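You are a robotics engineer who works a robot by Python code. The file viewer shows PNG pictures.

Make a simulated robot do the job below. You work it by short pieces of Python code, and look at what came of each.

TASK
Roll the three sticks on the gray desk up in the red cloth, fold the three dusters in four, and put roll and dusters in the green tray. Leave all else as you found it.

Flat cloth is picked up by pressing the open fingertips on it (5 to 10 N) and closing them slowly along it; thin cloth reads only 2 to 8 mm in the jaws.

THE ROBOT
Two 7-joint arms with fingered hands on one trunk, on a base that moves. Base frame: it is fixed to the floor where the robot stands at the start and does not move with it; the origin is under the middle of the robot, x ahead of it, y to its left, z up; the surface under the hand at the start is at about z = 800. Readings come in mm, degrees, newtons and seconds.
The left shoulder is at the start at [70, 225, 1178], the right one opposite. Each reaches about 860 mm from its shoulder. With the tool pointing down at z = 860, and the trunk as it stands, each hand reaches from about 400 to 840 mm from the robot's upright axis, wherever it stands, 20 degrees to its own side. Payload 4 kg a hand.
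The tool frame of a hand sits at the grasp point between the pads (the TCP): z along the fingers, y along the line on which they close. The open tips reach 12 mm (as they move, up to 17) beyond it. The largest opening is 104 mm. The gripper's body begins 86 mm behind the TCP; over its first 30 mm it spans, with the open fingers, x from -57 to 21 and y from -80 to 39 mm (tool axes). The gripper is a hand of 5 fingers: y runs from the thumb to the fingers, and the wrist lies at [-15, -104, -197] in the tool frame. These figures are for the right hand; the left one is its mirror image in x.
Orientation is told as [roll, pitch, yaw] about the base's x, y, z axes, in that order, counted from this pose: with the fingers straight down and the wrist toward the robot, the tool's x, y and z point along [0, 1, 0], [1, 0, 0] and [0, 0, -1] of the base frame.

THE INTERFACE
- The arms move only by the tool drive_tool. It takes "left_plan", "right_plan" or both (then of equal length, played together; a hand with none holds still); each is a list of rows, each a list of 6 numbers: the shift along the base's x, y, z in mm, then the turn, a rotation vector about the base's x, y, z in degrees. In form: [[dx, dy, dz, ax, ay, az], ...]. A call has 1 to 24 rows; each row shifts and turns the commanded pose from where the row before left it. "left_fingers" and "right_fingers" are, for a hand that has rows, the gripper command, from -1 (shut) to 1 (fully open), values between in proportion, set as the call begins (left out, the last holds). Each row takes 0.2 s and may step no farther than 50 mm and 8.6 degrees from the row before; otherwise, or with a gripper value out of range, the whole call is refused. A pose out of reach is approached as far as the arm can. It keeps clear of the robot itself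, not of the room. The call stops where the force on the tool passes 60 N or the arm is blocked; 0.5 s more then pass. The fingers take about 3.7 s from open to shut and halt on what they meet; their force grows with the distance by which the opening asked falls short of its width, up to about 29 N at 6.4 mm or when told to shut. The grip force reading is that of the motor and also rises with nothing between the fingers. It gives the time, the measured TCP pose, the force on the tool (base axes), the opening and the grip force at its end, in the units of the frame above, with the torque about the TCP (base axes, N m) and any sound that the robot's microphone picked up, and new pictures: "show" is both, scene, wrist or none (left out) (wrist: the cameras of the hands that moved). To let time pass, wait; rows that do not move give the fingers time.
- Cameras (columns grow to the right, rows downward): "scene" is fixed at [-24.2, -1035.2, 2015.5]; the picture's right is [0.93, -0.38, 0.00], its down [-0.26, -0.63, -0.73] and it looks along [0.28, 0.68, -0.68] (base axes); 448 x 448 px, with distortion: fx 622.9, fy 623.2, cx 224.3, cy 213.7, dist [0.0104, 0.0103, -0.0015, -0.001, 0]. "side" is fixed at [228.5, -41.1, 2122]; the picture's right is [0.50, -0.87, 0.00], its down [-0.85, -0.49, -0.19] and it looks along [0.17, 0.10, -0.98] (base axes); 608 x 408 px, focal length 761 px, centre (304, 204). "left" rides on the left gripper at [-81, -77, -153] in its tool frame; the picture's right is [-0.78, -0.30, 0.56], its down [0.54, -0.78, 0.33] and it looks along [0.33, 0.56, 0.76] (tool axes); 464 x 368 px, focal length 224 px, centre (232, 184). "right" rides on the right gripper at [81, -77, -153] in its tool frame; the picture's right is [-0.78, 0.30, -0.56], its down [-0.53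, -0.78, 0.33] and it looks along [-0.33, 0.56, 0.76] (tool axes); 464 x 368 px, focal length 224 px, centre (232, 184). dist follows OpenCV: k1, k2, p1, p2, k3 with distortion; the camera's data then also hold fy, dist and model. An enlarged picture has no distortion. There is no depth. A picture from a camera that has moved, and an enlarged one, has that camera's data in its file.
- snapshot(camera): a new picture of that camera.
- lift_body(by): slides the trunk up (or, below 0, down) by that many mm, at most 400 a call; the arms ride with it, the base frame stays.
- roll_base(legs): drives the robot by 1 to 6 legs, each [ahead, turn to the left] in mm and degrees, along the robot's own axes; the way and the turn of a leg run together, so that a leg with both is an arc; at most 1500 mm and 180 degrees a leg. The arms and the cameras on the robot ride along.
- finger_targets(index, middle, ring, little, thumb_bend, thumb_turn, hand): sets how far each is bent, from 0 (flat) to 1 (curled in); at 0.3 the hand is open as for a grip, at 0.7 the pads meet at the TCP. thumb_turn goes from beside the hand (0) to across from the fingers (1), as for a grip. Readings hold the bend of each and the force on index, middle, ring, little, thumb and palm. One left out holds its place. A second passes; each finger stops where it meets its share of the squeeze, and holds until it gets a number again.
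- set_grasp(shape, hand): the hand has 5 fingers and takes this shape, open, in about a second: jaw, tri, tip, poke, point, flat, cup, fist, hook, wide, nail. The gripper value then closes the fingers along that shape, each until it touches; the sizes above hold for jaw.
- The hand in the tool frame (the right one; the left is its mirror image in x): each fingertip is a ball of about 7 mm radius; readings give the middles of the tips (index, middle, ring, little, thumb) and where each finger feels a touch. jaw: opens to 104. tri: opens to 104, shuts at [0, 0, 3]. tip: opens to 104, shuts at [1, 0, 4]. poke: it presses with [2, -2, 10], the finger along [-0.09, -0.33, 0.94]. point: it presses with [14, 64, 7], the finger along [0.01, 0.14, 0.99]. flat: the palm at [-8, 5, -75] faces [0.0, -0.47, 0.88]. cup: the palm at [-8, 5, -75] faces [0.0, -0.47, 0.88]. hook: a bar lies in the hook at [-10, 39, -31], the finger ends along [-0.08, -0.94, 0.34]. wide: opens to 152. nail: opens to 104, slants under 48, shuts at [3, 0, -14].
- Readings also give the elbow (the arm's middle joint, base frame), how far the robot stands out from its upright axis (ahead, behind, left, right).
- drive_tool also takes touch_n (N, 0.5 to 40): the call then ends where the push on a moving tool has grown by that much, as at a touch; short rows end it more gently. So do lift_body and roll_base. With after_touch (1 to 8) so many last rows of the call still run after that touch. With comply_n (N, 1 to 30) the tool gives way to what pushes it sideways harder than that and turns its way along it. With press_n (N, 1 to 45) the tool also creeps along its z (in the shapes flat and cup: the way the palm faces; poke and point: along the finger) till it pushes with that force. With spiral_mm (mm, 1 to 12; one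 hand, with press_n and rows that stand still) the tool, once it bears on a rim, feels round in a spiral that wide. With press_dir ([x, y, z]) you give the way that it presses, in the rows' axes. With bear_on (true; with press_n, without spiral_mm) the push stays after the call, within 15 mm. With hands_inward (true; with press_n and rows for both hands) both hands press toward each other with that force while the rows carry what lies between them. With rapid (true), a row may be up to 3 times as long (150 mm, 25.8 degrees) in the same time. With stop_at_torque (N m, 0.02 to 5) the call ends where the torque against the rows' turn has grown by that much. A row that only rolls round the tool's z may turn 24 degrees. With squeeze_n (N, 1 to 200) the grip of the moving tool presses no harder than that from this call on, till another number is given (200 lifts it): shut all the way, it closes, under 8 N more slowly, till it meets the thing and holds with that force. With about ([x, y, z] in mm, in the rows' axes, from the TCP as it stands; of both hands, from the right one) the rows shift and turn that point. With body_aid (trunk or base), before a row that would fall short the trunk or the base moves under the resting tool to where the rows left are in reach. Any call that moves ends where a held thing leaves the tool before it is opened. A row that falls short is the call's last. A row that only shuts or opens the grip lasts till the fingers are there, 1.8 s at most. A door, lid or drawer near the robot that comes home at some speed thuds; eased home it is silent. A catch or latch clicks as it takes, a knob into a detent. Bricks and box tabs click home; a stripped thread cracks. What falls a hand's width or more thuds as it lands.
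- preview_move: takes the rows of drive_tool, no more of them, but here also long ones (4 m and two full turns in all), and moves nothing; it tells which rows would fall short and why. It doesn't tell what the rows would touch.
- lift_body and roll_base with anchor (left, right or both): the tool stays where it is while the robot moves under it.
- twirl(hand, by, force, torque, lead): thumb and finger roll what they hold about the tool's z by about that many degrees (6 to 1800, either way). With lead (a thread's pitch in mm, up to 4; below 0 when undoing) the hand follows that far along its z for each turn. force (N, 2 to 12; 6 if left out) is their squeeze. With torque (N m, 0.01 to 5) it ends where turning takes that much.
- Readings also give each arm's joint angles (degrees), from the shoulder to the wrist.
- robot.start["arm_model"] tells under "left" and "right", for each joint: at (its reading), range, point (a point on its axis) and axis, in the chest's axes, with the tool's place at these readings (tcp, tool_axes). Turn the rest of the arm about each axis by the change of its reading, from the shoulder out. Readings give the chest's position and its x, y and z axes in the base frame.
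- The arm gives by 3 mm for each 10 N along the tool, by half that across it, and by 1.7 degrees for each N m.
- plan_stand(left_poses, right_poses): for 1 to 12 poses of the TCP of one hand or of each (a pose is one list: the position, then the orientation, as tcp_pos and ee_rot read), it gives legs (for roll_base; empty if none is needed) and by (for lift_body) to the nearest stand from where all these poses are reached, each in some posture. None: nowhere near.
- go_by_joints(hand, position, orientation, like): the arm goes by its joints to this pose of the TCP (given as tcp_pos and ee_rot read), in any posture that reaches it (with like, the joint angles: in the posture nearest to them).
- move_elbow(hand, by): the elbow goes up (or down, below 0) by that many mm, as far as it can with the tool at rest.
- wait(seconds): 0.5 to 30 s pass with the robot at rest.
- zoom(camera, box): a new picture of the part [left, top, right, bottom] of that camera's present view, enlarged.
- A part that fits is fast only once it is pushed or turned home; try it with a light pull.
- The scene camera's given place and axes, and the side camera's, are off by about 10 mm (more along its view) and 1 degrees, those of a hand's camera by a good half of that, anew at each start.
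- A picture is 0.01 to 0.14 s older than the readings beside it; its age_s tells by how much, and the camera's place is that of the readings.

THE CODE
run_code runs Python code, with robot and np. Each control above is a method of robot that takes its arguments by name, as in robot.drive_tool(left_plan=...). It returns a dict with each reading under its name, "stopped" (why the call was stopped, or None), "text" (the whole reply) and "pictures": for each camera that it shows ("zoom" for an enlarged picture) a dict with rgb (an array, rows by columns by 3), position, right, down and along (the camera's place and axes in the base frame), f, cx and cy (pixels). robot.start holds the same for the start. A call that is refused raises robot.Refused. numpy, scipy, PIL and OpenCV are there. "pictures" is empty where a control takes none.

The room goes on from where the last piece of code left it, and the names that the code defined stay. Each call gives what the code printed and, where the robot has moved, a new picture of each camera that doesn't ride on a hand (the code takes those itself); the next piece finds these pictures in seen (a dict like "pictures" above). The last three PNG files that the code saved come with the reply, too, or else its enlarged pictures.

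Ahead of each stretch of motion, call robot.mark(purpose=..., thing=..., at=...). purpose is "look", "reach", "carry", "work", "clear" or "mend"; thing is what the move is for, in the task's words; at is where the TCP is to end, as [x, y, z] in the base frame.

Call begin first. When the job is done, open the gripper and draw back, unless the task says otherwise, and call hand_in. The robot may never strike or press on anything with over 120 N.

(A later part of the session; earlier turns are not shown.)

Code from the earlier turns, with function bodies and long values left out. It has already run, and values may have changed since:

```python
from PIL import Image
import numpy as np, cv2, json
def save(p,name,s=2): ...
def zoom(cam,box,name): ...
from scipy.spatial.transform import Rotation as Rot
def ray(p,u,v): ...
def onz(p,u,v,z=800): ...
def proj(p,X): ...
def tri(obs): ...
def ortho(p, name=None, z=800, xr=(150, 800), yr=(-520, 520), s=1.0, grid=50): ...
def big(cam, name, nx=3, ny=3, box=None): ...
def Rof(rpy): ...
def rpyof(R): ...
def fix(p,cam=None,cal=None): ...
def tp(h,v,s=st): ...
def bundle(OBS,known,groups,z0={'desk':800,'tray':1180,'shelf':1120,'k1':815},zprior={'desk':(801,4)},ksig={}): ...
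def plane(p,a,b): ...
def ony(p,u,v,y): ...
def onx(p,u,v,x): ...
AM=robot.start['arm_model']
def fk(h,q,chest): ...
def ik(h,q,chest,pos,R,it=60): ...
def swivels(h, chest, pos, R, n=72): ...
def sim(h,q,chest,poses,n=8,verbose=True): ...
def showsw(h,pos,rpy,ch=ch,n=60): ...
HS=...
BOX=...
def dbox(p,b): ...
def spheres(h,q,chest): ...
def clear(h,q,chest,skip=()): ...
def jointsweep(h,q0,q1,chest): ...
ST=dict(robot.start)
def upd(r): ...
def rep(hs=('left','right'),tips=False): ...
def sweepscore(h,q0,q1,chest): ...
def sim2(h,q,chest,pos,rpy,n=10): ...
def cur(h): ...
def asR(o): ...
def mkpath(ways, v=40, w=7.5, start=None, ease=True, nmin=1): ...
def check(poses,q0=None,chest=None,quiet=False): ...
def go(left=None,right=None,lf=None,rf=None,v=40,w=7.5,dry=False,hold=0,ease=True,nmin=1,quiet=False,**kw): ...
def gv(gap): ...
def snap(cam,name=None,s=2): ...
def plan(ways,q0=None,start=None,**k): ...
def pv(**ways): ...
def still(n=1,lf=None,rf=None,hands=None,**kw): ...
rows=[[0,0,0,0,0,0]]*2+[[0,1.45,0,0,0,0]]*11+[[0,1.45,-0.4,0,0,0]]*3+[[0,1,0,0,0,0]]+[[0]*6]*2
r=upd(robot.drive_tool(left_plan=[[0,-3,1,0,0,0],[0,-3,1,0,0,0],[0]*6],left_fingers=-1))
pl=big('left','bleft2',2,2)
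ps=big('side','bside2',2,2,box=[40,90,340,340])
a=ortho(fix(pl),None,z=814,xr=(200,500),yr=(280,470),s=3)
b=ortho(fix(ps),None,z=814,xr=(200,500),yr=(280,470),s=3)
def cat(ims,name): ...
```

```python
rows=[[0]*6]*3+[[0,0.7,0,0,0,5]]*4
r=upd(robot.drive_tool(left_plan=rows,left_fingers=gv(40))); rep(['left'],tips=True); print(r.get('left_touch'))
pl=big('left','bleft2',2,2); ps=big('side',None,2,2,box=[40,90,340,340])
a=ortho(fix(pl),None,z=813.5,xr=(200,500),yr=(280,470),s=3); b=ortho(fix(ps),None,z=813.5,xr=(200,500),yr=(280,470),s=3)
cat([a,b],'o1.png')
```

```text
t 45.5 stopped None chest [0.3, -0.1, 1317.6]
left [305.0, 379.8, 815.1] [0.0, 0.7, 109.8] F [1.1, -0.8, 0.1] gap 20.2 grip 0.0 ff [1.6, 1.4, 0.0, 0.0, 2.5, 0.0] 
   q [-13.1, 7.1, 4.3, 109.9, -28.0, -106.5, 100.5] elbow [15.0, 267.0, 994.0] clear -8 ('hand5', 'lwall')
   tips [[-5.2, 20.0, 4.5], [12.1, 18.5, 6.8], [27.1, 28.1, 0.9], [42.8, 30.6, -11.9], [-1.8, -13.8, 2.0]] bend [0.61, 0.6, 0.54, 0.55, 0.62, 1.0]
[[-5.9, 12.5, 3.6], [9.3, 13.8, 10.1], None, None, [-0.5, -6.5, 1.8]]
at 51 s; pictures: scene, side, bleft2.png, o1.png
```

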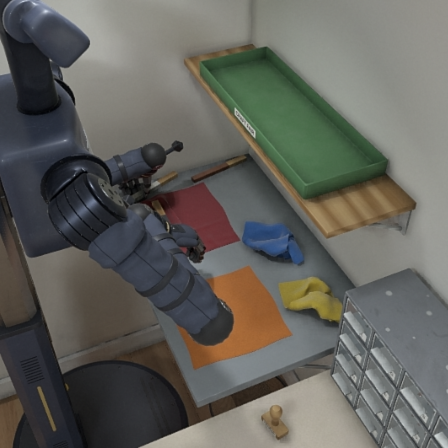

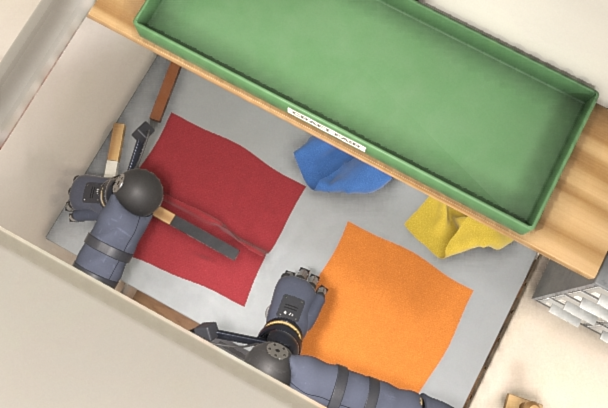

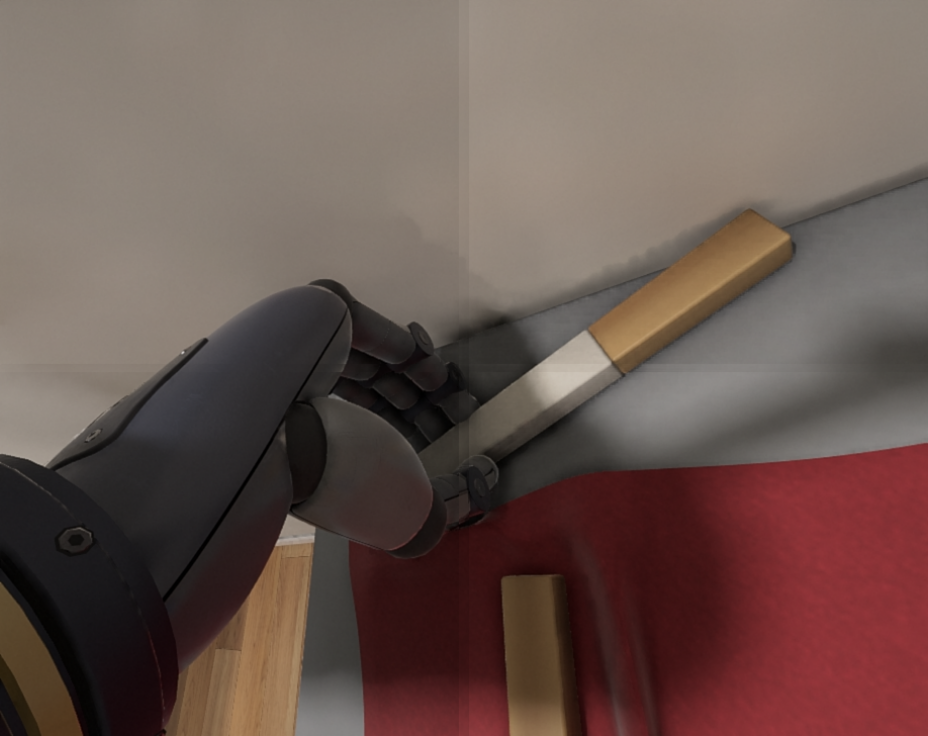

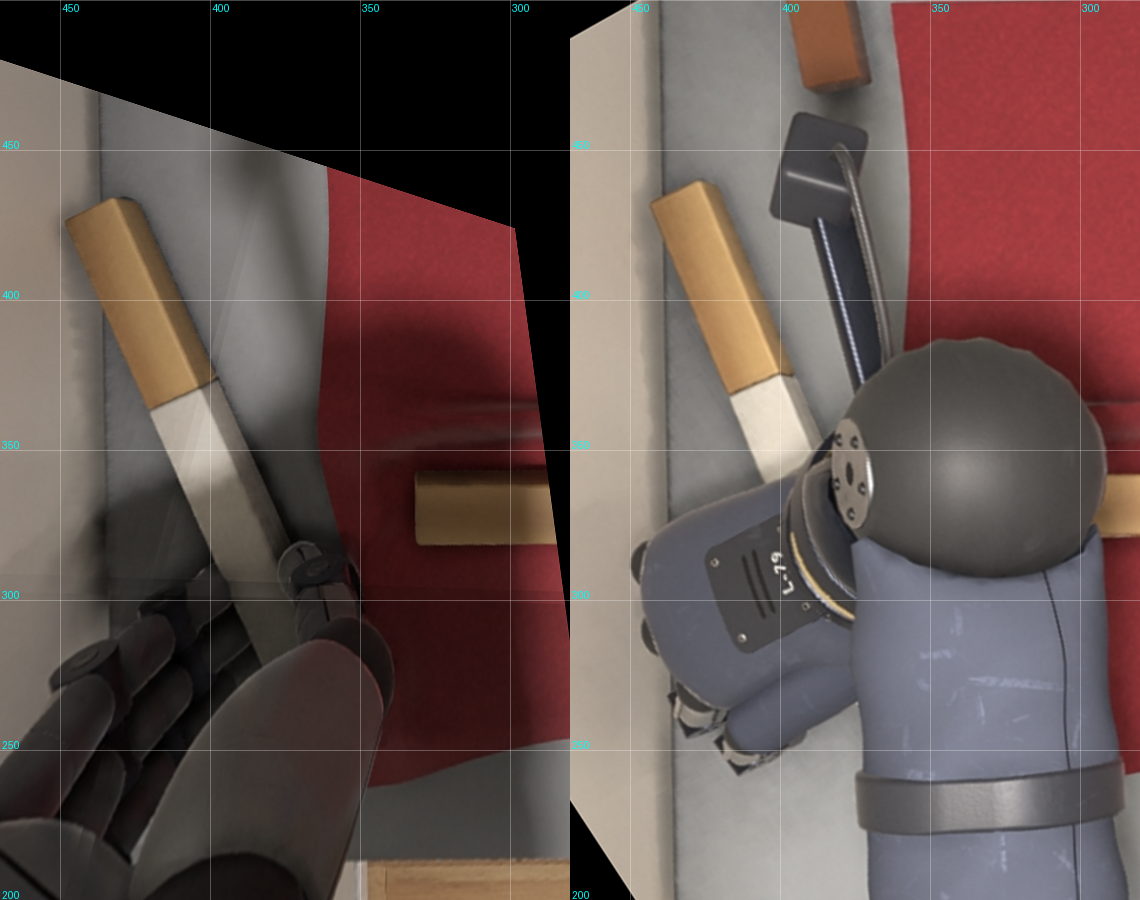

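```python
r=still(1,lf=-1,squeeze_n=18); rep(['left'],tips=True)
pl=big('left','bleft2',1,1,box=[160,80,420,300]); save(pl,'bleft2.png',2)
```

```text
{'left_mean force': [0.61, -0.56, -0.05], 'left_touch': [[-7.4, 11.0, 3.2], [10.7, 8.9, 5.7], [27.8, 8.6, 1.3], None, [-1.9, -9.1, 1.8]], 'right_mean force': [-0.36, 0.44, 0.74]}
t 54.3 stopped None chest [0.1, 0.0, 1317.6]
left [305.4, 379.3, 815.0] [-0.1, 0.7, 109.7] F [0.8, -0.7, -0.2] gap 14.8 grip 18.1 ff [7.6, 5.5, 2.8, 0.0, 16.4, 0.0] 
   q [-13.0, 7.1, 4.2, 109.9, -28.0, -106.5, 100.5] elbow [16.0, 267.0, 994.0] clear -7 ('hand5', 'lwall')
   tips [[-5.6, 16.1, 2.6], [10.9, 14.3, 5.7], [28.3, 13.3, 0.2], [41.8, 10.9, -11.9], [-1.8, -13.8, 2.0]] bend [0.64, 0.63, 0.66, 0.69, 0.64, 1.0]
at 54 s; pictures: scene, side, bleft2.png
```

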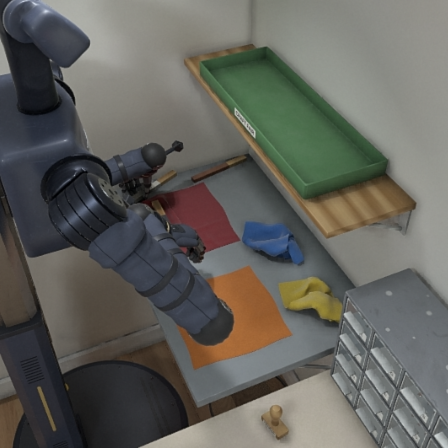

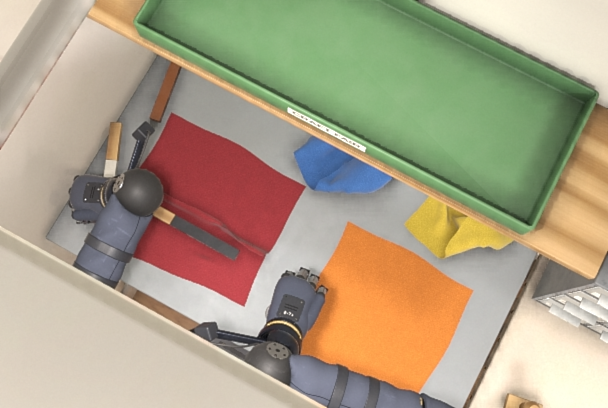

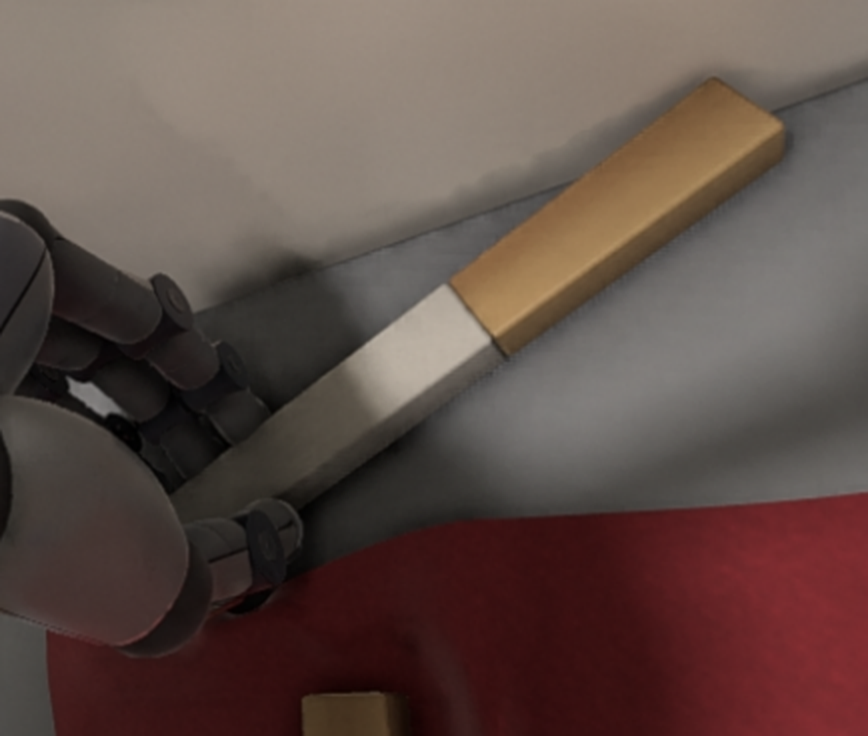

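```python
WL=[([305,372,840],[0,0,106]),([305,335,865],[0,0,70]),([303,285,855],[0,0,20]),([300,272,832],[0,0,4])]
WR=[([298,14,883],[0,0,14]),([290,35,875],[0,3,35]),([280,66,855],[0,7,62]),([277,78,832],[0,8,70])]
rows,poses=mkpath({'left':WL,'right':WR}); check(poses)
t=robot.preview_move(left_plan=rows['left'].round(2).tolist(),right_plan=rows['right'].round(2).tolist())['text']; print(t)
if 'every row' in t:
    robot.mark(purpose='carry',thing='silver stick onto the red cloth',at=[305,272,820])
    r=go(left=WL,right=WR); rep(tips=True)
    pl=big('left','bleft2',2,2); ps=big('side',None,2,2,box=[40,90,340,340])
    a=ortho(fix(pl),None,z=831,xr=(200,450),yr=(50,400),s=2); b=ortho(fix(ps),None,z=831,xr=(200,450),yr=(50,400),s=2)
    cat([a,b],'o1.png')
```

```text
chk left 16 rows q [-33.  48. -19. 128.  -7. -53.  58.] elbow [ -39.  464. 1117.] err 0.0 margin 6 clear -81 ('fore0.0', 'lwall')
 chk right 16 rows q [  51.   16. -107.  108.   27.  -56.   40.] elbow [ 319. -296. 1112.] err 0.0 margin 20 clear 118 ('fore0.0', 'shelf')
every row is in reach
left fingertips at the last pose, as now bent (base frame): [[316.0, 268.0, 829.0], [313.0, 284.0, 826.0], [311.0, 301.0, 831.0], [308.0, 315.0, 844.0], [286.0, 269.0, 830.0]]
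right fingertips at the last pose, as now bent (base frame): [[279.0, 101.0, 825.0], [295.0, 96.0, 825.0], [310.0, 91.0, 828.0], [326.0, 89.0, 840.0], [268.0, 55.0, 832.0]]
STOPPED stopped in row 12 (left hand): the arm was blocked (forearm on something outside); the commanded pose is now the measured one
{'left_touch': [[-6.1, 12.7, 3.1], [11.3, 10.0, 6.6], [27.2, 7.8, 0.9], None, [-0.9, -9.3, 2.3]], "left joints allow a turn about the tool's z of": [90.0, -70.0], "right joints allow a turn about the tool's z of": [60.0, -60.0], 'the left forearm leant on something, up to 44 N': '', 'hardest press of base, trunk or arm so far': '36 N', 'stops so far': 1, 'stopped in row 12 (left hand)': 'the arm was blocked (forearm on something outside); the commanded pose is now the measured one'}
t 57.8 stopped stopped in row 12 (left hand): the arm was blocked (forearm on something outside); the commanded pose is now the measured one chest [0.4, -2.1, 1318.1]
left [305.3, 303.8, 862.0] [-0.1, 0.0, 45.7] F [-0.2, 0.1, -0.1] gap 14.8 grip 17.8 ff [9.2, 5.4, 3.4, 0.1, 18.1, 0.1] 
   q [-30.6, 24.4, -9.8, 131.4, -19.1, -81.8, 69.7] elbow [-67.0, 358.0, 1048.0] clear 27 ('fore0.0', 'lwall')
   tips [[-5.6, 16.1, 2.6], [10.9, 14.3, 5.7], [28.3, 13.3, 0.2], [41.8, 10.9, -11.9], [-1.0, -14.0, 2.1]] bend [0.64, 0.63, 0.65, 0.69, 0.63, 1.0]
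right [284.9, 48.0, 866.1] [0.0, 5.1, 48.6] F [-0.1, 0.5, -0.2] gap 31.6 grip 0.1 ff [0.1, 0.0, 0.1, 0.1, 0.0, 0.0] 
   q [45.7, 22.0, -101.2, 119.1, 13.8, -70.3, 58.7] elbow [291.0, -330.0, 1096.0] clear 149 ('fore0.0', 'shelf')
   tips [[5.7, 22.6, 4.1], [-11.8, 23.8, 3.0], [-27.0, 24.3, 0.5], [-43.5, 25.9, -11.9], [0.1, -24.2, 2.5]] bend [0.57, 0.58, 0.57, 0.58, 0.58, 1.0]
at 58 s; hardest press of base, trunk or arm so far: 36 N; pictures: scene, side, bleft2.png, o1.png
```

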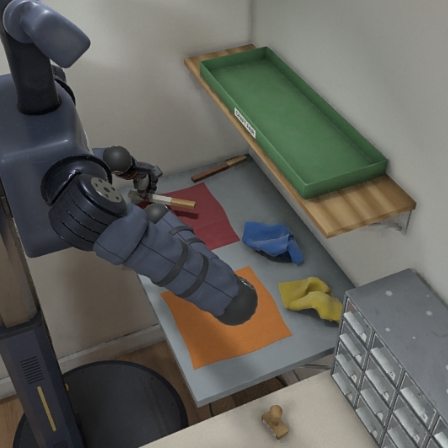

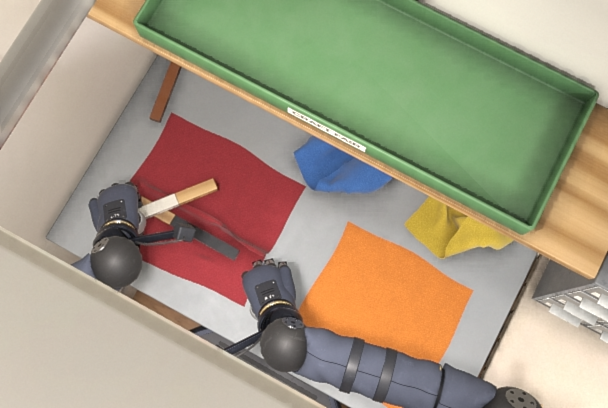

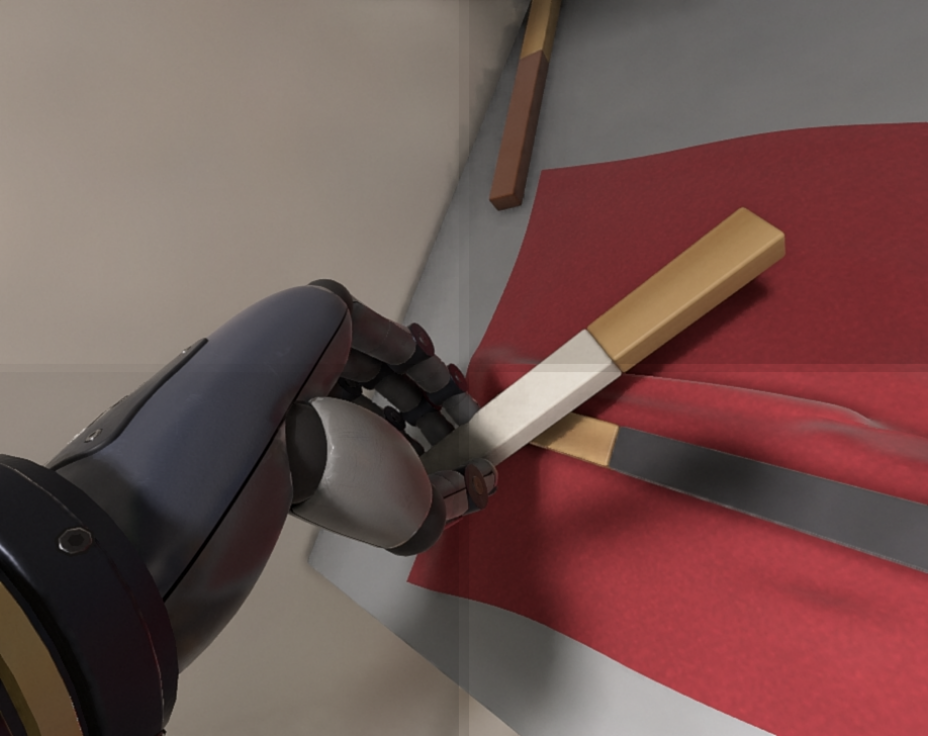

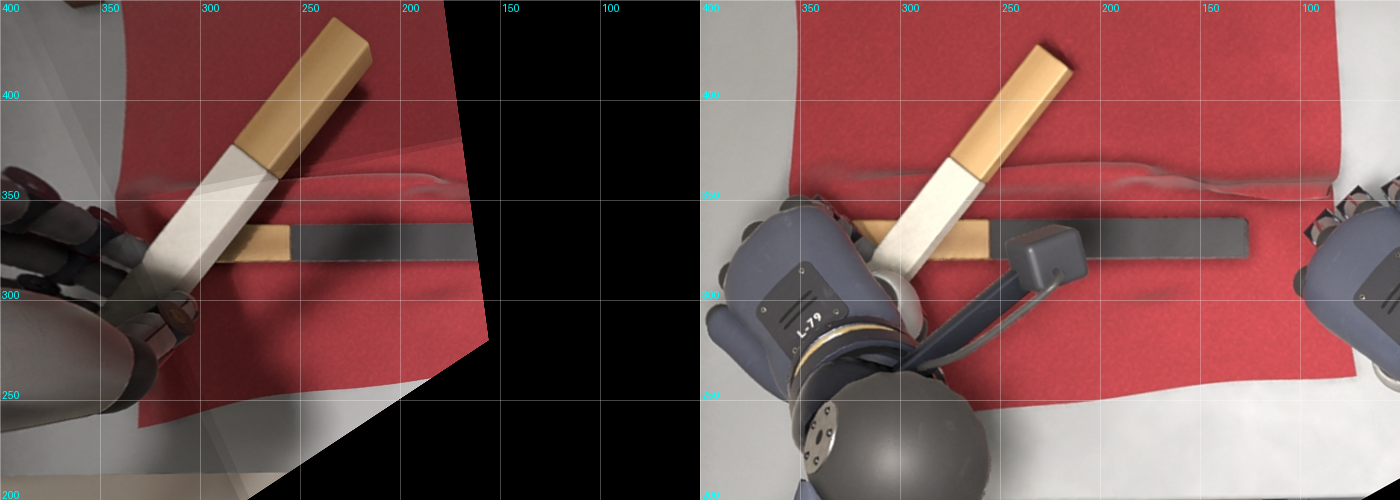

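```python
def spheres(h,q,chest,gap=None):
    p,R,P,A=fk(h,q,chest); m=np.array([1,1,1]) if h=='right' else np.array([-1,1,1])
    g=GAP.get(h) if GAP.get(h) is not None else ST[h+'_finger_gap']; k=(104-g)
    S=[]
    for i,(c,r) in enumerate(HS):
        c=np.array(c,float)
        if i<4: c[1]-=k*0.5
        elif i==4: c[1]+=k*0.5
        elif i in(5,6): c[1]-=k*0.27
        S.append((p+R@(c*m),r,'hand%d'%i))
    S+=[(P[3]+(P[5]-P[3])*t,60-14*t,'fore%.1f'%t) for t in (0,.25,.5,.75)]+[(P[1]+(P[3]-P[1])*t,62,'upper') for t in (.33,.66)]
    return S
GAP={}
def lwall(p): return 440+0.013*(p[0]-300)-p[1]
BOX.pop('lwall',None)
def clear(h,q,chest,skip=()):
    S=spheres(h,q,chest)
    return min([(dbox(c,b)-r,n,k) for c,r,n in S for k,b in BOX.items() if k not in skip]+[(lwall(c)-r,n,'lwall') for c,r,n in S])
def clear2(h,q,chest):
    S=spheres(h,q,chest); arm=[];hand=[]
    for c,r,n in S:
        L=[(dbox(c,b)-r,n,k) for k,b in BOX.items() if not(k=='desk' and n.startswith('hand') and int(n[4:])<7)]+[(lwall(c)-r,n,'lwall')]
        (hand if n.startswith('hand') else arm).extend(L)
    return min(arm),min(hand)
def check(poses,q0=None,chest=None,quiet=False,arm_min=25,hand_min=4):
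    chest=np.array(ST['chest position']) if chest is None else np.array(chest); res={'ok':True}
    for h,L in poses.items():
        q=np.array(q0[h] if q0 and h in q0 else ST[h+'_joint angles'],float); worst=0; ca=chd=(1e9,); rg=np.array(AM[h]['range']); mg=1e9
        for p,R in L:
            q,e=ik(h,q,chest,p,R,it=20); worst=max(worst,e); a,b=clear2(h,q,chest); ca=min(ca,a); chd=min(chd,b); mg=min(mg,(q-rg[:,0]).min(),(rg[:,1]-q).min())
        res[h]=q; bad=ca[0]<arm_min or chd[0]<hand_min
        if bad: res['ok']=False
        if bad or not quiet: print(' chk',h,len(L),'rows q',q.round(0),'elbow',fk(h,q,chest)[2][3].round(0),'err',round(worst,1),'margin',round(mg),'arm',round(ca[0]),ca[1:],'hand',round(chd[0]),chd[1:])
    return res
class Unsafe(Exception): pass
def go(left=None,right=None,lf=None,rf=None,v=40,w=7.5,dry=False,hold=0,ease=True,nmin=1,arm_min=25,hand_min=4,**kw):
    ways={h:W for h,W in (('left',left),('right',right)) if W is not None}
    rows,poses=mkpath(ways,v,w,ease=ease,nmin=nmin)
    if hold: rows={h:np.r_[r,np.zeros((hold,6))] for h,r in rows.items()}
    n=len(next(iter(rows.values())))
    ok=check(poses,quiet=not dry,arm_min=arm_min,hand_min=hand_min)['ok']
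    k=int(np.ceil(n/24)); b=np.linspace(0,n,k+1).round().astype(int)
    for i in range(k):
        a={h+'_plan':r[b[i]:b[i+1]].round(3).tolist() for h,r in rows.items()}
        t=robot.preview_move(**a)['text']; reach='every row is in reach' in t
        if dry: print(n,'rows;',t.split('\n')[0] if reach else t); return ok and reach
        if not(ok and reach): raise Unsafe('not run: '+t)
        if i==0:
            if lf is not None: a['left_fingers']=lf
            if rf is not None: a['right_fingers']=rf
        r=upd(robot.drive_tool(**a,**kw))
        if r['stopped']: print('STOPPED',r['stopped']); break
    extra={k_:v_ for k_,v_ in r.items() if k_ not in robot.start and 'allow' not in k_ and 'so far' not in k_ and not k_.startswith('stopped')}
    if extra: print(extra)
    return r
def posture(h,pos,rpy,ey,q=None):
    # posture for the pose whose elbow is at y=ey, reached by swivelling from the present one
    chest=np.array(ST['chest position']); q=np.array(ST[h+'_joint angles'] if q is None else q,float); R=asR(rpy); pos=np.array(pos,float)
    p0,Rs,_,_=fk(h,q,chest); rv=Rot.from_matrix(R@Rs.T).as_rotvec(); rg=np.array(AM[h]['range'])
    for i in range(1,41):
        t=min(i/12,1); q,e=ik(h,q,chest,p0+(pos-p0)*t,Rot.from_rotvec(rv*t).as_matrix()@Rs,it=10)
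        p,Rc,P,A=fk(h,q,chest); J=np.r_[np.cross(A,p-P).T/300,A.T]; nv=np.linalg.svd(J)[2][-1]
        g=(fk(h,q+nv,chest)[2][3][1]-P[3][1])
        if abs(g)>0.2: q=np.clip(q+nv*np.clip((ey-P[3][1])/g,-6,6),rg[:,0],rg[:,1])
    q,e=ik(h,q,chest,pos,R); return q,e
def jsweep(h,q1,q0=None):
    chest=np.array(ST['chest position']); q0=np.array(ST[h+'_joint angles'] if q0 is None else q0); ca=chd=(1e9,); Pp=[]
    for t in np.linspace(0,1,13):
        q=q0*(1-t)+q1*t; a,b=clear2(h,q,chest); ca=min(ca,a); chd=min(chd,b); Pp.append(fk(h,q,chest)[0])
    Pp=np.array(Pp); print(' jsweep',h,q1.round(0),'elbow',fk(h,q1,chest)[2][3].round(0),'arm',round(ca[0]),ca[1:],'hand',round(chd[0]),chd[1:],'mid',Pp[6].round(0),'zmin',Pp[:,2].min().round(0))
    return ca[0],chd[0]
q1,e=posture('left',[300,272,840],[0,0,4],270); print(e); jsweep('left',q1)
# how the elbow then moves for the coming poses
plan({'left':[([305,272,820],[0,0,5]),([312,272,822],[0,-20,0]),([330,280,870],[0,0,10]),([540,370,860],[0,0,100])]},q0={'left':q1},start={'left':(np.array([300,272,840.]),[0,0,4])})
```

```text
8.288523076602092e-05
 jsweep left [-38.   8.   8. 129.   9. -55.   4.] elbow [-116.  270. 1049.] arm 19 ('fore0.0', 'lwall') hand 71 ('hand8', 'lwall') mid [299. 276. 843.] zmin 840.0
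 chk left 20 rows q [ 31. -14.  29.  72. -62. -86.  77.] elbow [ 253.  155. 1051.] err 0.0 margin 3 arm 63 ('fore0.8', 'shelf') hand 25 ('hand7', 'lwall')
at 58 s; hardest press of base, trunk or arm so far: 36 N; pictures: none, as the robot has not moved
```

```python
def gj(h,pos,rpy,q1):
    r=upd(robot.go_by_joints(hand=h,position=[float(x) for x in pos],orientation=[float(x) for x in rpy],like=np.round(q1,1).tolist()))
    if r['stopped']: print('STOPPED',r['stopped'])
    return r
robot.mark(purpose='carry',thing='silver stick onto the red cloth',at=[305,272,820])
r=gj('left',[300,272,840],[0,0,4],q1); rep(['left'],tips=True)
pl=big('left','bleft2',2,2); ps=big('side',None,2,2,box=[40,90,340,340])
a=ortho(fix(pl),None,z=839,xr=(200,450),yr=(50,400),s=2); b=ortho(fix(ps),None,z=839,xr=(200,450),yr=(50,400),s=2)
cat([a,b],'o1.png')
```

```text
t 59.7 stopped None chest [0.1, 0.2, 1318.2]
left [300.0, 272.1, 839.5] [-0.2, -0.2, 4.2] F [0.3, 0.0, -0.6] gap 14.7 grip 18.0 ff [9.4, 4.8, 3.6, 0.0, 17.6, 0.1] 
   q [-38.2, 8.1, 7.1, 128.9, 8.1, -54.1, 4.8] elbow [-116.0, 274.0, 1050.0] clear 101 ('fore0.0', 'lwall')
   tips [[-5.6, 16.1, 2.6], [10.9, 14.3, 5.7], [28.3, 13.3, 0.2], [41.8, 10.9, -11.9], [-1.0, -14.0, 2.1]] bend [0.64, 0.63, 0.65, 0.69, 0.63, 1.0]
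at 60 s; hardest press of base, trunk or arm so far: 36 N; pictures: scene, side, bleft2.png, o1.png
```

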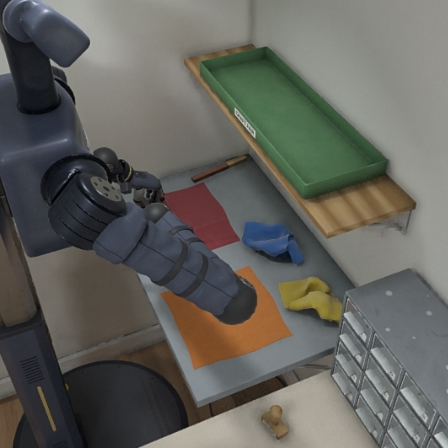

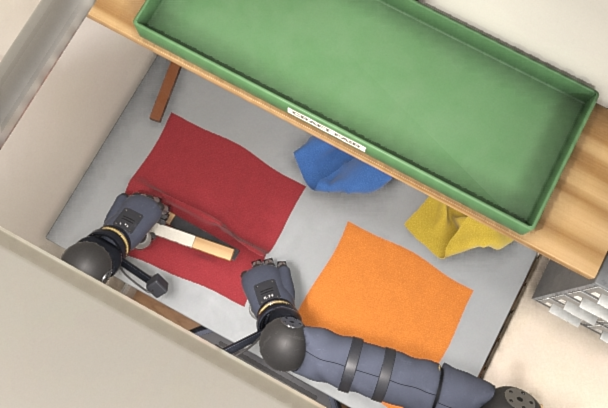

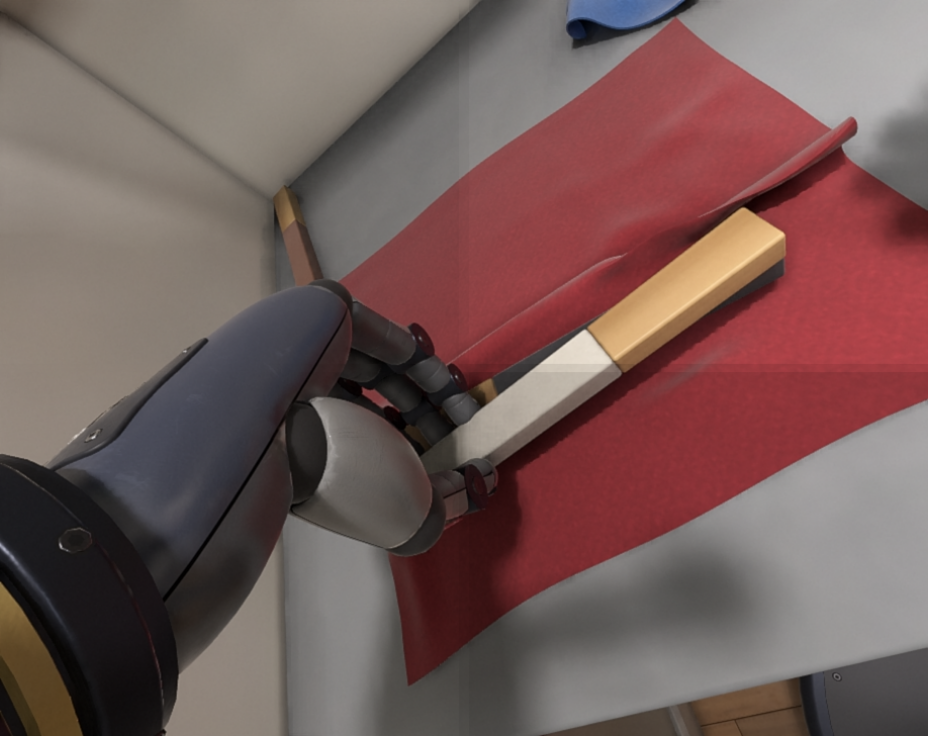

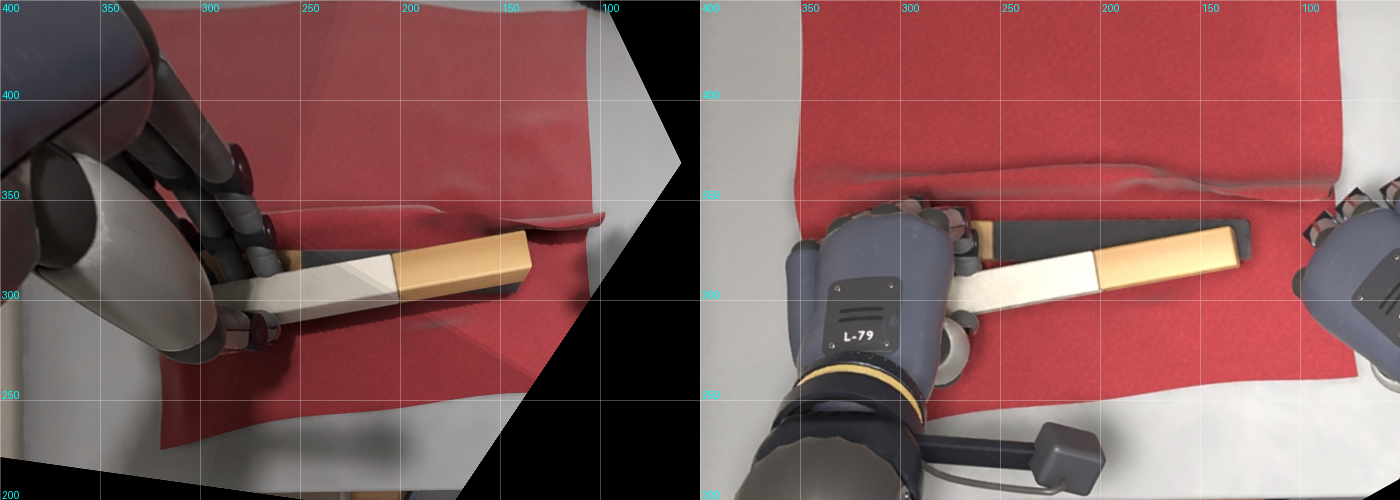

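```python
robot.mark(purpose='mend',thing='ridge in the red cloth',at=[237,92,816])
r=go(left=[([296.5,271,836],[0,0,0.8]),([296.5,270,821.5],[0,0,0.3])],right=[([280,70,845],[0,7,64]),([277,78,823],[0,8,70])])
r=go(right=[([277,78,810],[0,8,70])],v=3,ease=False,touch_n=5); rep(tips=True)
ps=big('side',None,2,2,box=[40,90,340,340]); pl=big('left','bleft2',2,2)
ortho(fix(ps),'o1.png',z=801,xr=(190,540),yr=(20,470),s=2)
```

```text
{'left_touch': [[-6.4, 11.5, 1.6], [11.0, 9.9, 6.9], [26.4, 8.1, 2.1], None, [-1.1, -9.1, 1.8]]}
STOPPED stopped in row 5 (right hand): the force on the tool changed by as much as was asked; the commanded pose now lies on the row's line, as far along as the tool got
{'left_touch': [[-6.3, 12.1, 2.5], [10.9, 9.0, 7.1], [26.9, 7.9, 1.9], None, [-1.1, -8.8, 1.7]]}
t 62.6 stopped stopped in row 5 (right hand): the force on the tool changed by as much as was asked; the commanded pose now lies on the row's line, as far along as the tool got chest [-0.0, 0.0, 1318.3]
left [296.4, 269.8, 822.3] [0.0, 0.1, 0.3] F [0.2, 0.8, -0.2] gap 14.2 grip 17.9 ff [9.9, 4.3, 2.9, 0.0, 17.3, 0.1] 
   q [-38.9, 13.5, 4.3, 125.7, 9.5, -50.1, 6.1] elbow [-116.0, 303.0, 1056.0] clear 71 ('fore0.0', 'lwall')
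   tips [[-5.6, 16.1, 2.6], [12.2, 14.1, 6.9], [27.3, 13.1, 1.4], [41.8, 10.9, -11.9], [-2.6, -14.0, 2.2]] bend [0.64, 0.62, 0.65, 0.69, 0.63, 1.0]
right [277.1, 78.4, 815.2] [-0.1, 7.7, 70.3] F [0.2, 0.2, 3.3] gap 32.4 grip 0.0 ff [0.0, 0.0, 0.1, 0.1, 0.0, 0.0] 
   q [49.6, 15.7, -107.5, 105.8, 25.0, -53.7, 39.3] elbow [312.0, -296.0, 1105.0] clear 124 ('fore0.0', 'shelf')
   tips [[5.7, 22.6, 4.1], [-11.8, 23.8, 3.0], [-27.0, 24.3, 0.5], [-43.5, 25.9, -11.9], [0.1, -24.2, 2.5]] bend [0.58, 0.58, 0.57, 0.58, 0.58, 1.0]
at 63 s; hardest press of base, trunk or arm so far: 36 N; pictures: scene, side, bleft2.png, o1.png
```

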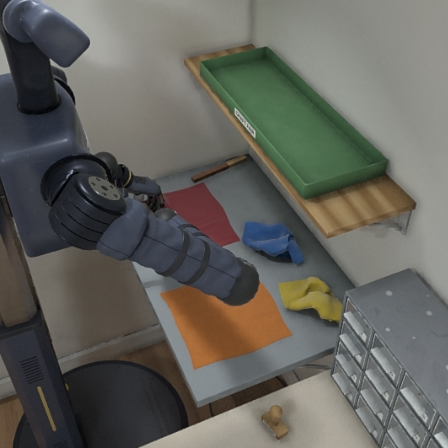

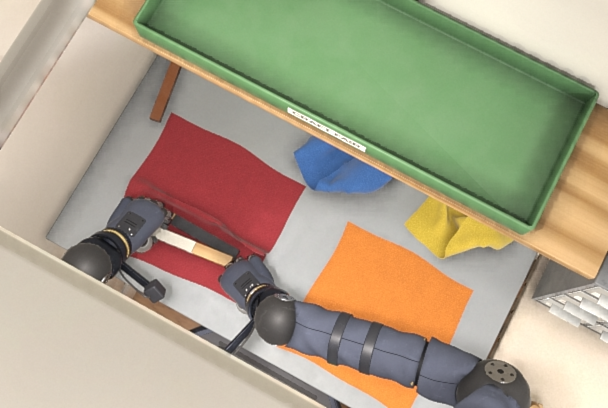

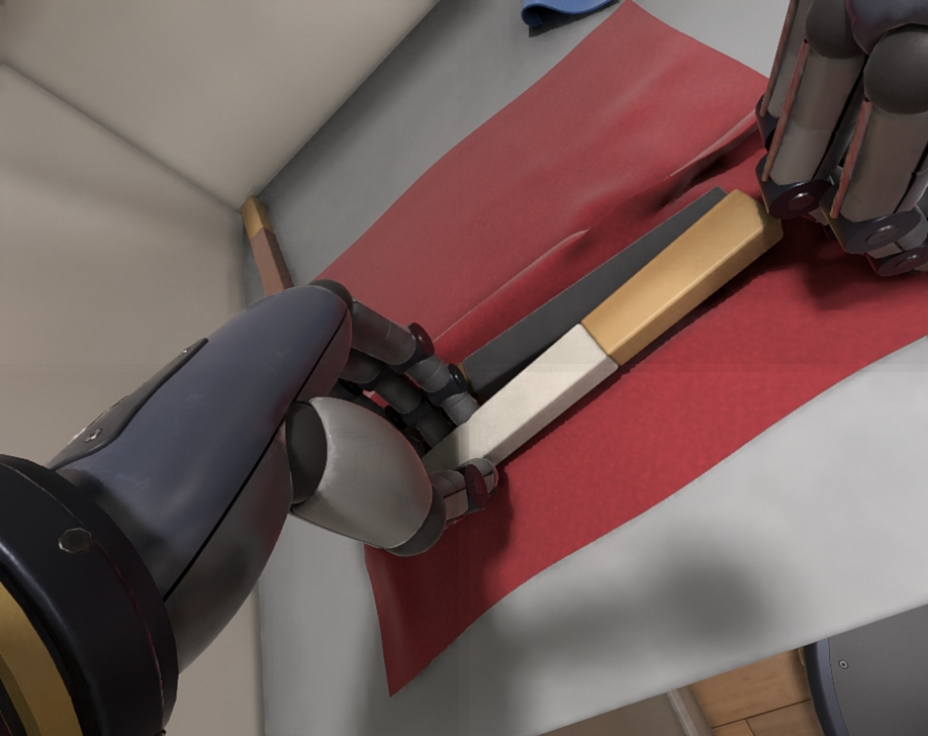

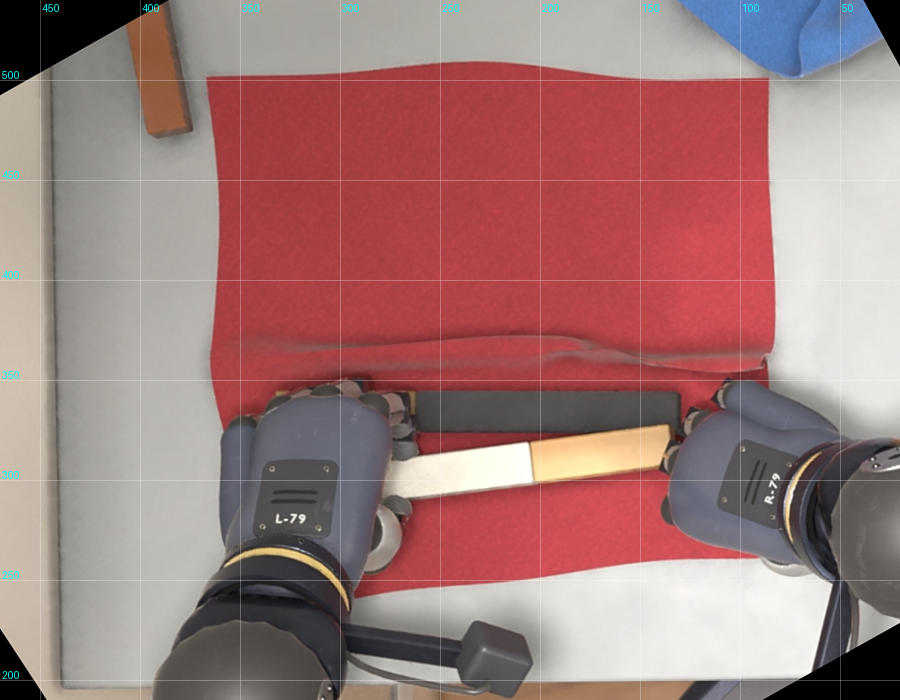

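```python
r=go(right=[([238,91,815.2],[0,8,64])],v=6,press_n=4,press_dir=[0,0,-1]); rep(['right'])
ps=big('side',None,2,2,box=[40,90,340,340]); pl=big('left','bleft2',2,2)
ortho(fix(ps),'o1.png',z=801,xr=(190,540),yr=(20,470),s=2)
```

```text
{'left_touch': [[-5.6, 10.8, 3.0], [10.0, 10.2, 6.9], [27.2, 7.9, 3.2], None, [-0.3, -8.8, 1.9]]}
t 64.7 stopped None chest [-0.0, -0.2, 1318.4]
right [237.8, 90.3, 815.7] [0.1, 7.9, 63.7] F [2.4, -1.4, 3.5] gap 31.9 grip 0.0 ff [0.0, 0.1, 0.0, 0.0, 0.1, 0.1] 
   q [42.7, 13.5, -106.4, 108.5, 16.0, -62.7, 47.9] elbow [287.0, -284.0, 1076.0] clear 158 ('fore0.0', 'shelf')
at 65 s; hardest press of base, trunk or arm so far: 36 N; pictures: scene, side, bleft2.png, o1.png
```

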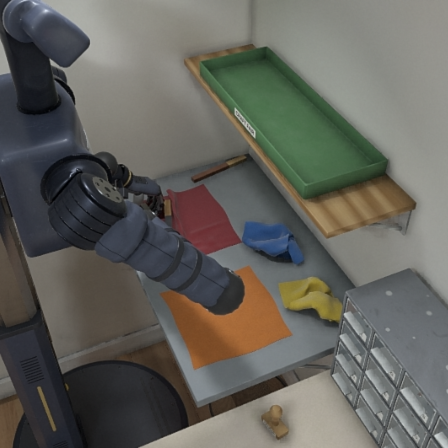

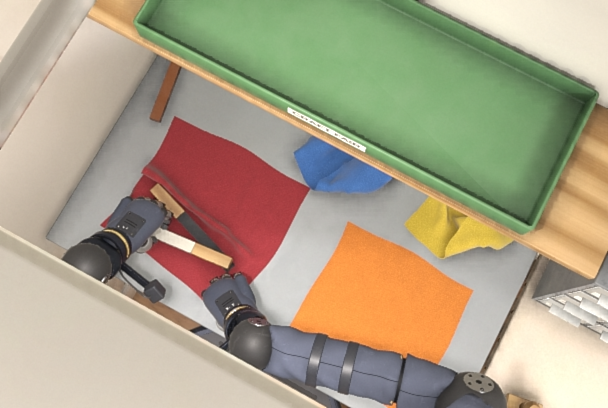

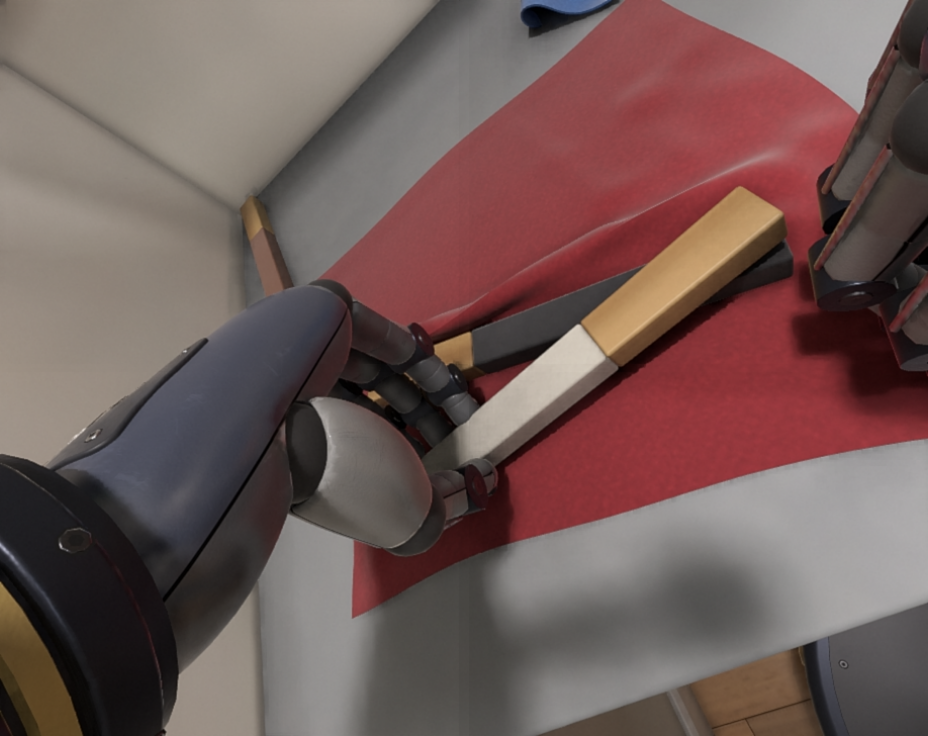

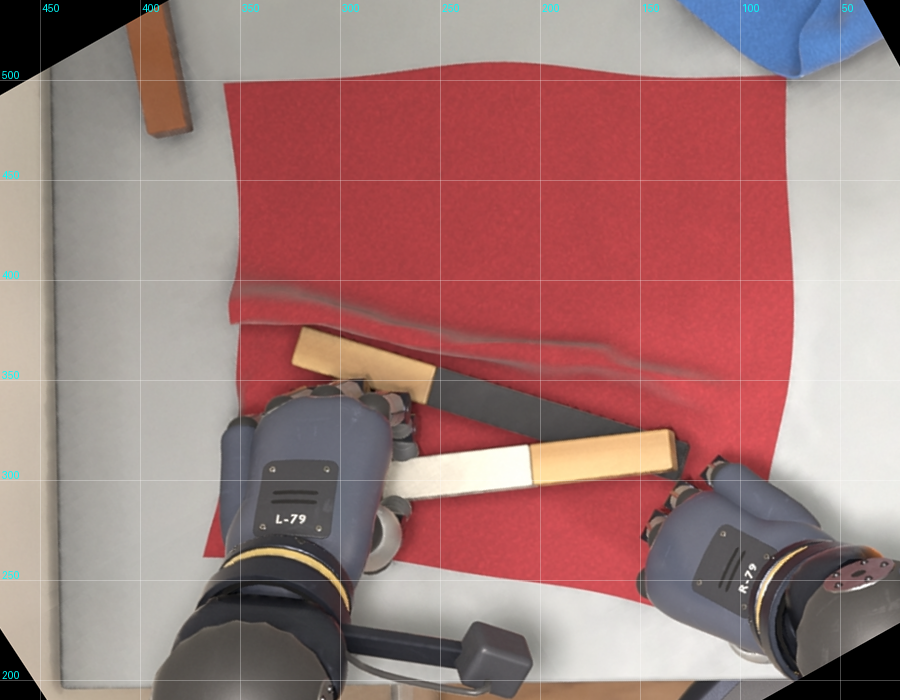

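```python
robot.mark(purpose='mend',thing='ridge in the red cloth',at=[269,277,815])
r=go(left=[([294,272,822],[0,0,-9.5])],nmin=2)
r=go(left=[([294,272,808],[0,0,-9.5])],v=3,ease=False,touch_n=5); rep(['left'],tips=True)
pl=big('left','bleft2',2,2)
```

```text
chk left 2 rows q [-40.  23.   3. 125.  19. -47.   1.] elbow [-109.  352. 1071.] err 0.0 margin 19 arm 22 ('fore0.0', 'lwall') hand 57 ('hand10', 'desk')
Traceback (most recent call last):
  File "code42", line 3, in <module>
    r=go(left=[([294,272,822],[0,0,-9.5])],nmin=2)
  File "code38", line 48, in go
    if not(ok and reach): raise Unsafe('not run: '+t)
                          ^^^^^^^^^^^^^^^^^^^^^^^^^^^
Unsafe: not run: every row is in reach
left fingertips at the last pose, as now bent (base frame): [[309.0, 264.0, 819.0], [311.0, 282.0, 815.0], [311.0, 297.0, 821.0], [312.0, 312.0, 834.0], [280.0, 273.0, 820.0]]
at 65 s; hardest press of base, trunk or arm so far: 36 N; pictures: scene, side
```

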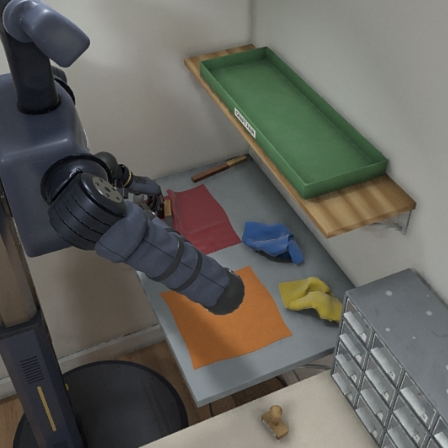

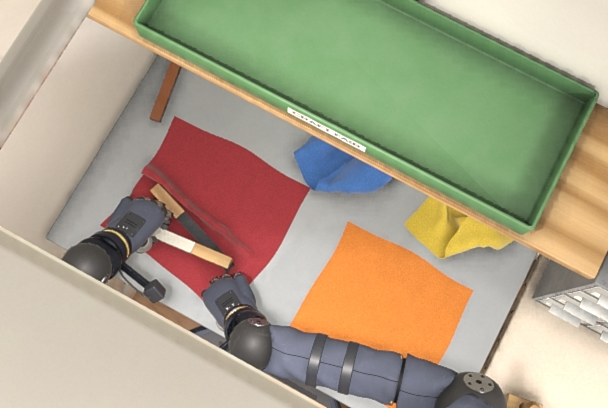

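```python
r=go(left=[([280,272,822],[0,0,-2])],nmin=2)
r=go(left=[([280,272,808],[0,0,-2])],v=3,ease=False,touch_n=5); rep(['left'],tips=True)
pl=big('left','bleft2',2,2)
```

```text
{'left_touch': [[-6.4, 11.7, 3.5], [10.1, 9.7, 6.9], [27.2, 7.5, 2.7], None, [-1.3, -8.6, 1.4]]}
STOPPED stopped in row 4 (left hand): the force on the tool changed by as much as was asked; the commanded pose now lies on the row's line, as far along as the tool got
{'left_touch': [[-6.0, 12.4, 3.1], [10.7, 10.3, 7.3], [26.1, 7.2, 2.0], None, [-1.4, -9.3, 2.1]]}
t 66.9 stopped stopped in row 4 (left hand): the force on the tool changed by as much as was asked; the commanded pose now lies on the row's line, as far along as the tool got chest [-0.0, -0.1, 1318.3]
left [280.8, 271.3, 819.3] [-0.1, 0.1, -2.2] F [-0.1, -1.2, 1.0] gap 14.5 grip 17.8 ff [10.4, 4.5, 2.6, 0.0, 17.4, 0.1] 
   q [-42.1, 15.7, 4.5, 126.0, 12.0, -46.9, 4.8] elbow [-128.0, 316.0, 1070.0] clear 59 ('fore0.0', 'lwall')
   tips [[-5.6, 16.1, 2.6], [10.4, 15.0, 6.9], [26.6, 12.3, 1.3], [41.8, 10.9, -11.9], [-2.3, -13.0, 1.6]] bend [0.64, 0.62, 0.66, 0.69, 0.63, 1.0]
at 67 s; hardest press of base, trunk or arm so far: 36 N; pictures: scene, side, bleft2.png
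```

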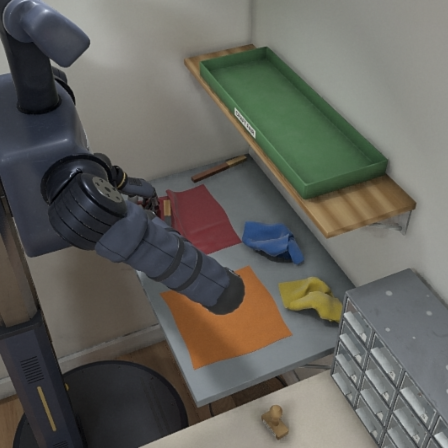

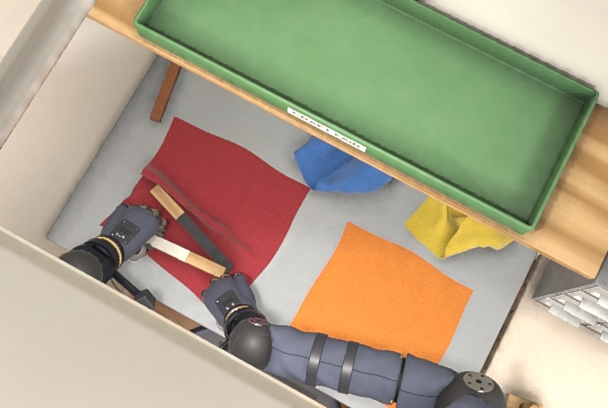

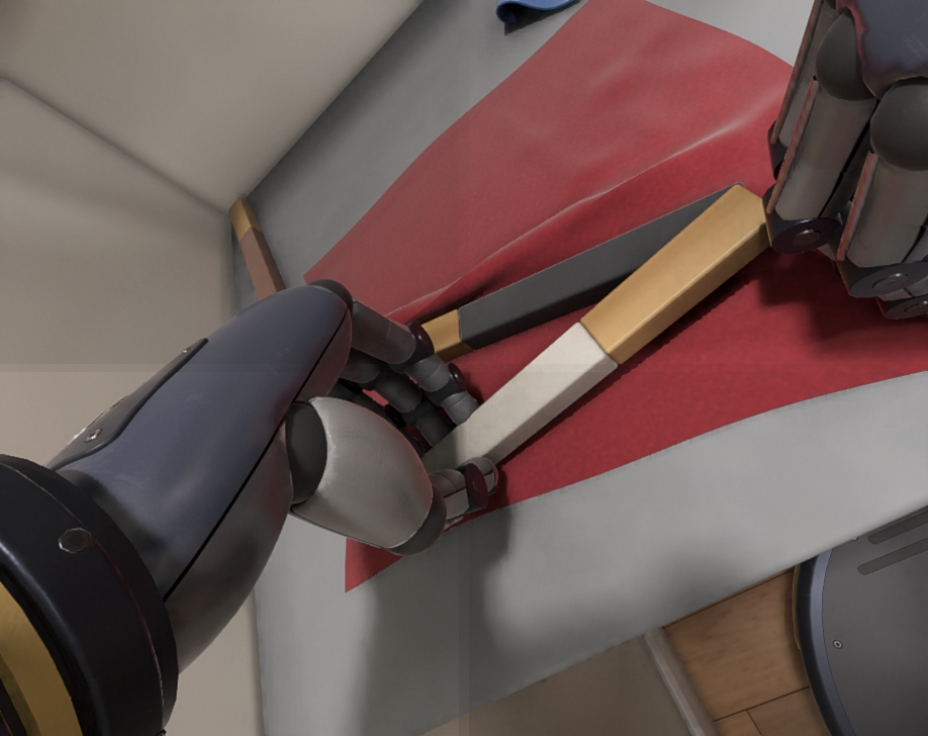

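```python
r=go(left=[([254,276,819],[0,0,7.3])],v=5,w=2,press_n=3,press_dir=[0,0,-1]); rep(['left'])
ps=big('side',None,2,2,box=[40,90,340,340]); pl=big('left','bleft2',2,2)
ortho(fix(ps),'o1.png',z=801,xr=(190,540),yr=(20,470),s=2)
```

```text
{'left_touch': [[-6.7, 12.3, 2.9], [11.6, 9.6, 7.3], [27.0, 8.3, 2.4], None, [-0.4, -8.8, 1.7]]}
t 68.8 stopped None chest [-0.2, -0.2, 1318.4]
left [254.2, 277.3, 818.5] [0.2, -0.3, 7.2] F [2.4, -1.8, 3.6] gap 14.7 grip 18.3 ff [9.9, 4.9, 3.1, 0.1, 17.1, 0.1] 
   q [-47.0, 7.1, 7.2, 127.9, 4.9, -44.5, 8.5] elbow [-156.0, 268.0, 1081.0] clear 103 ('hand8', 'lwall')
at 69 s; hardest press of base, trunk or arm so far: 36 N; pictures: scene, side, bleft2.png, o1.png
```

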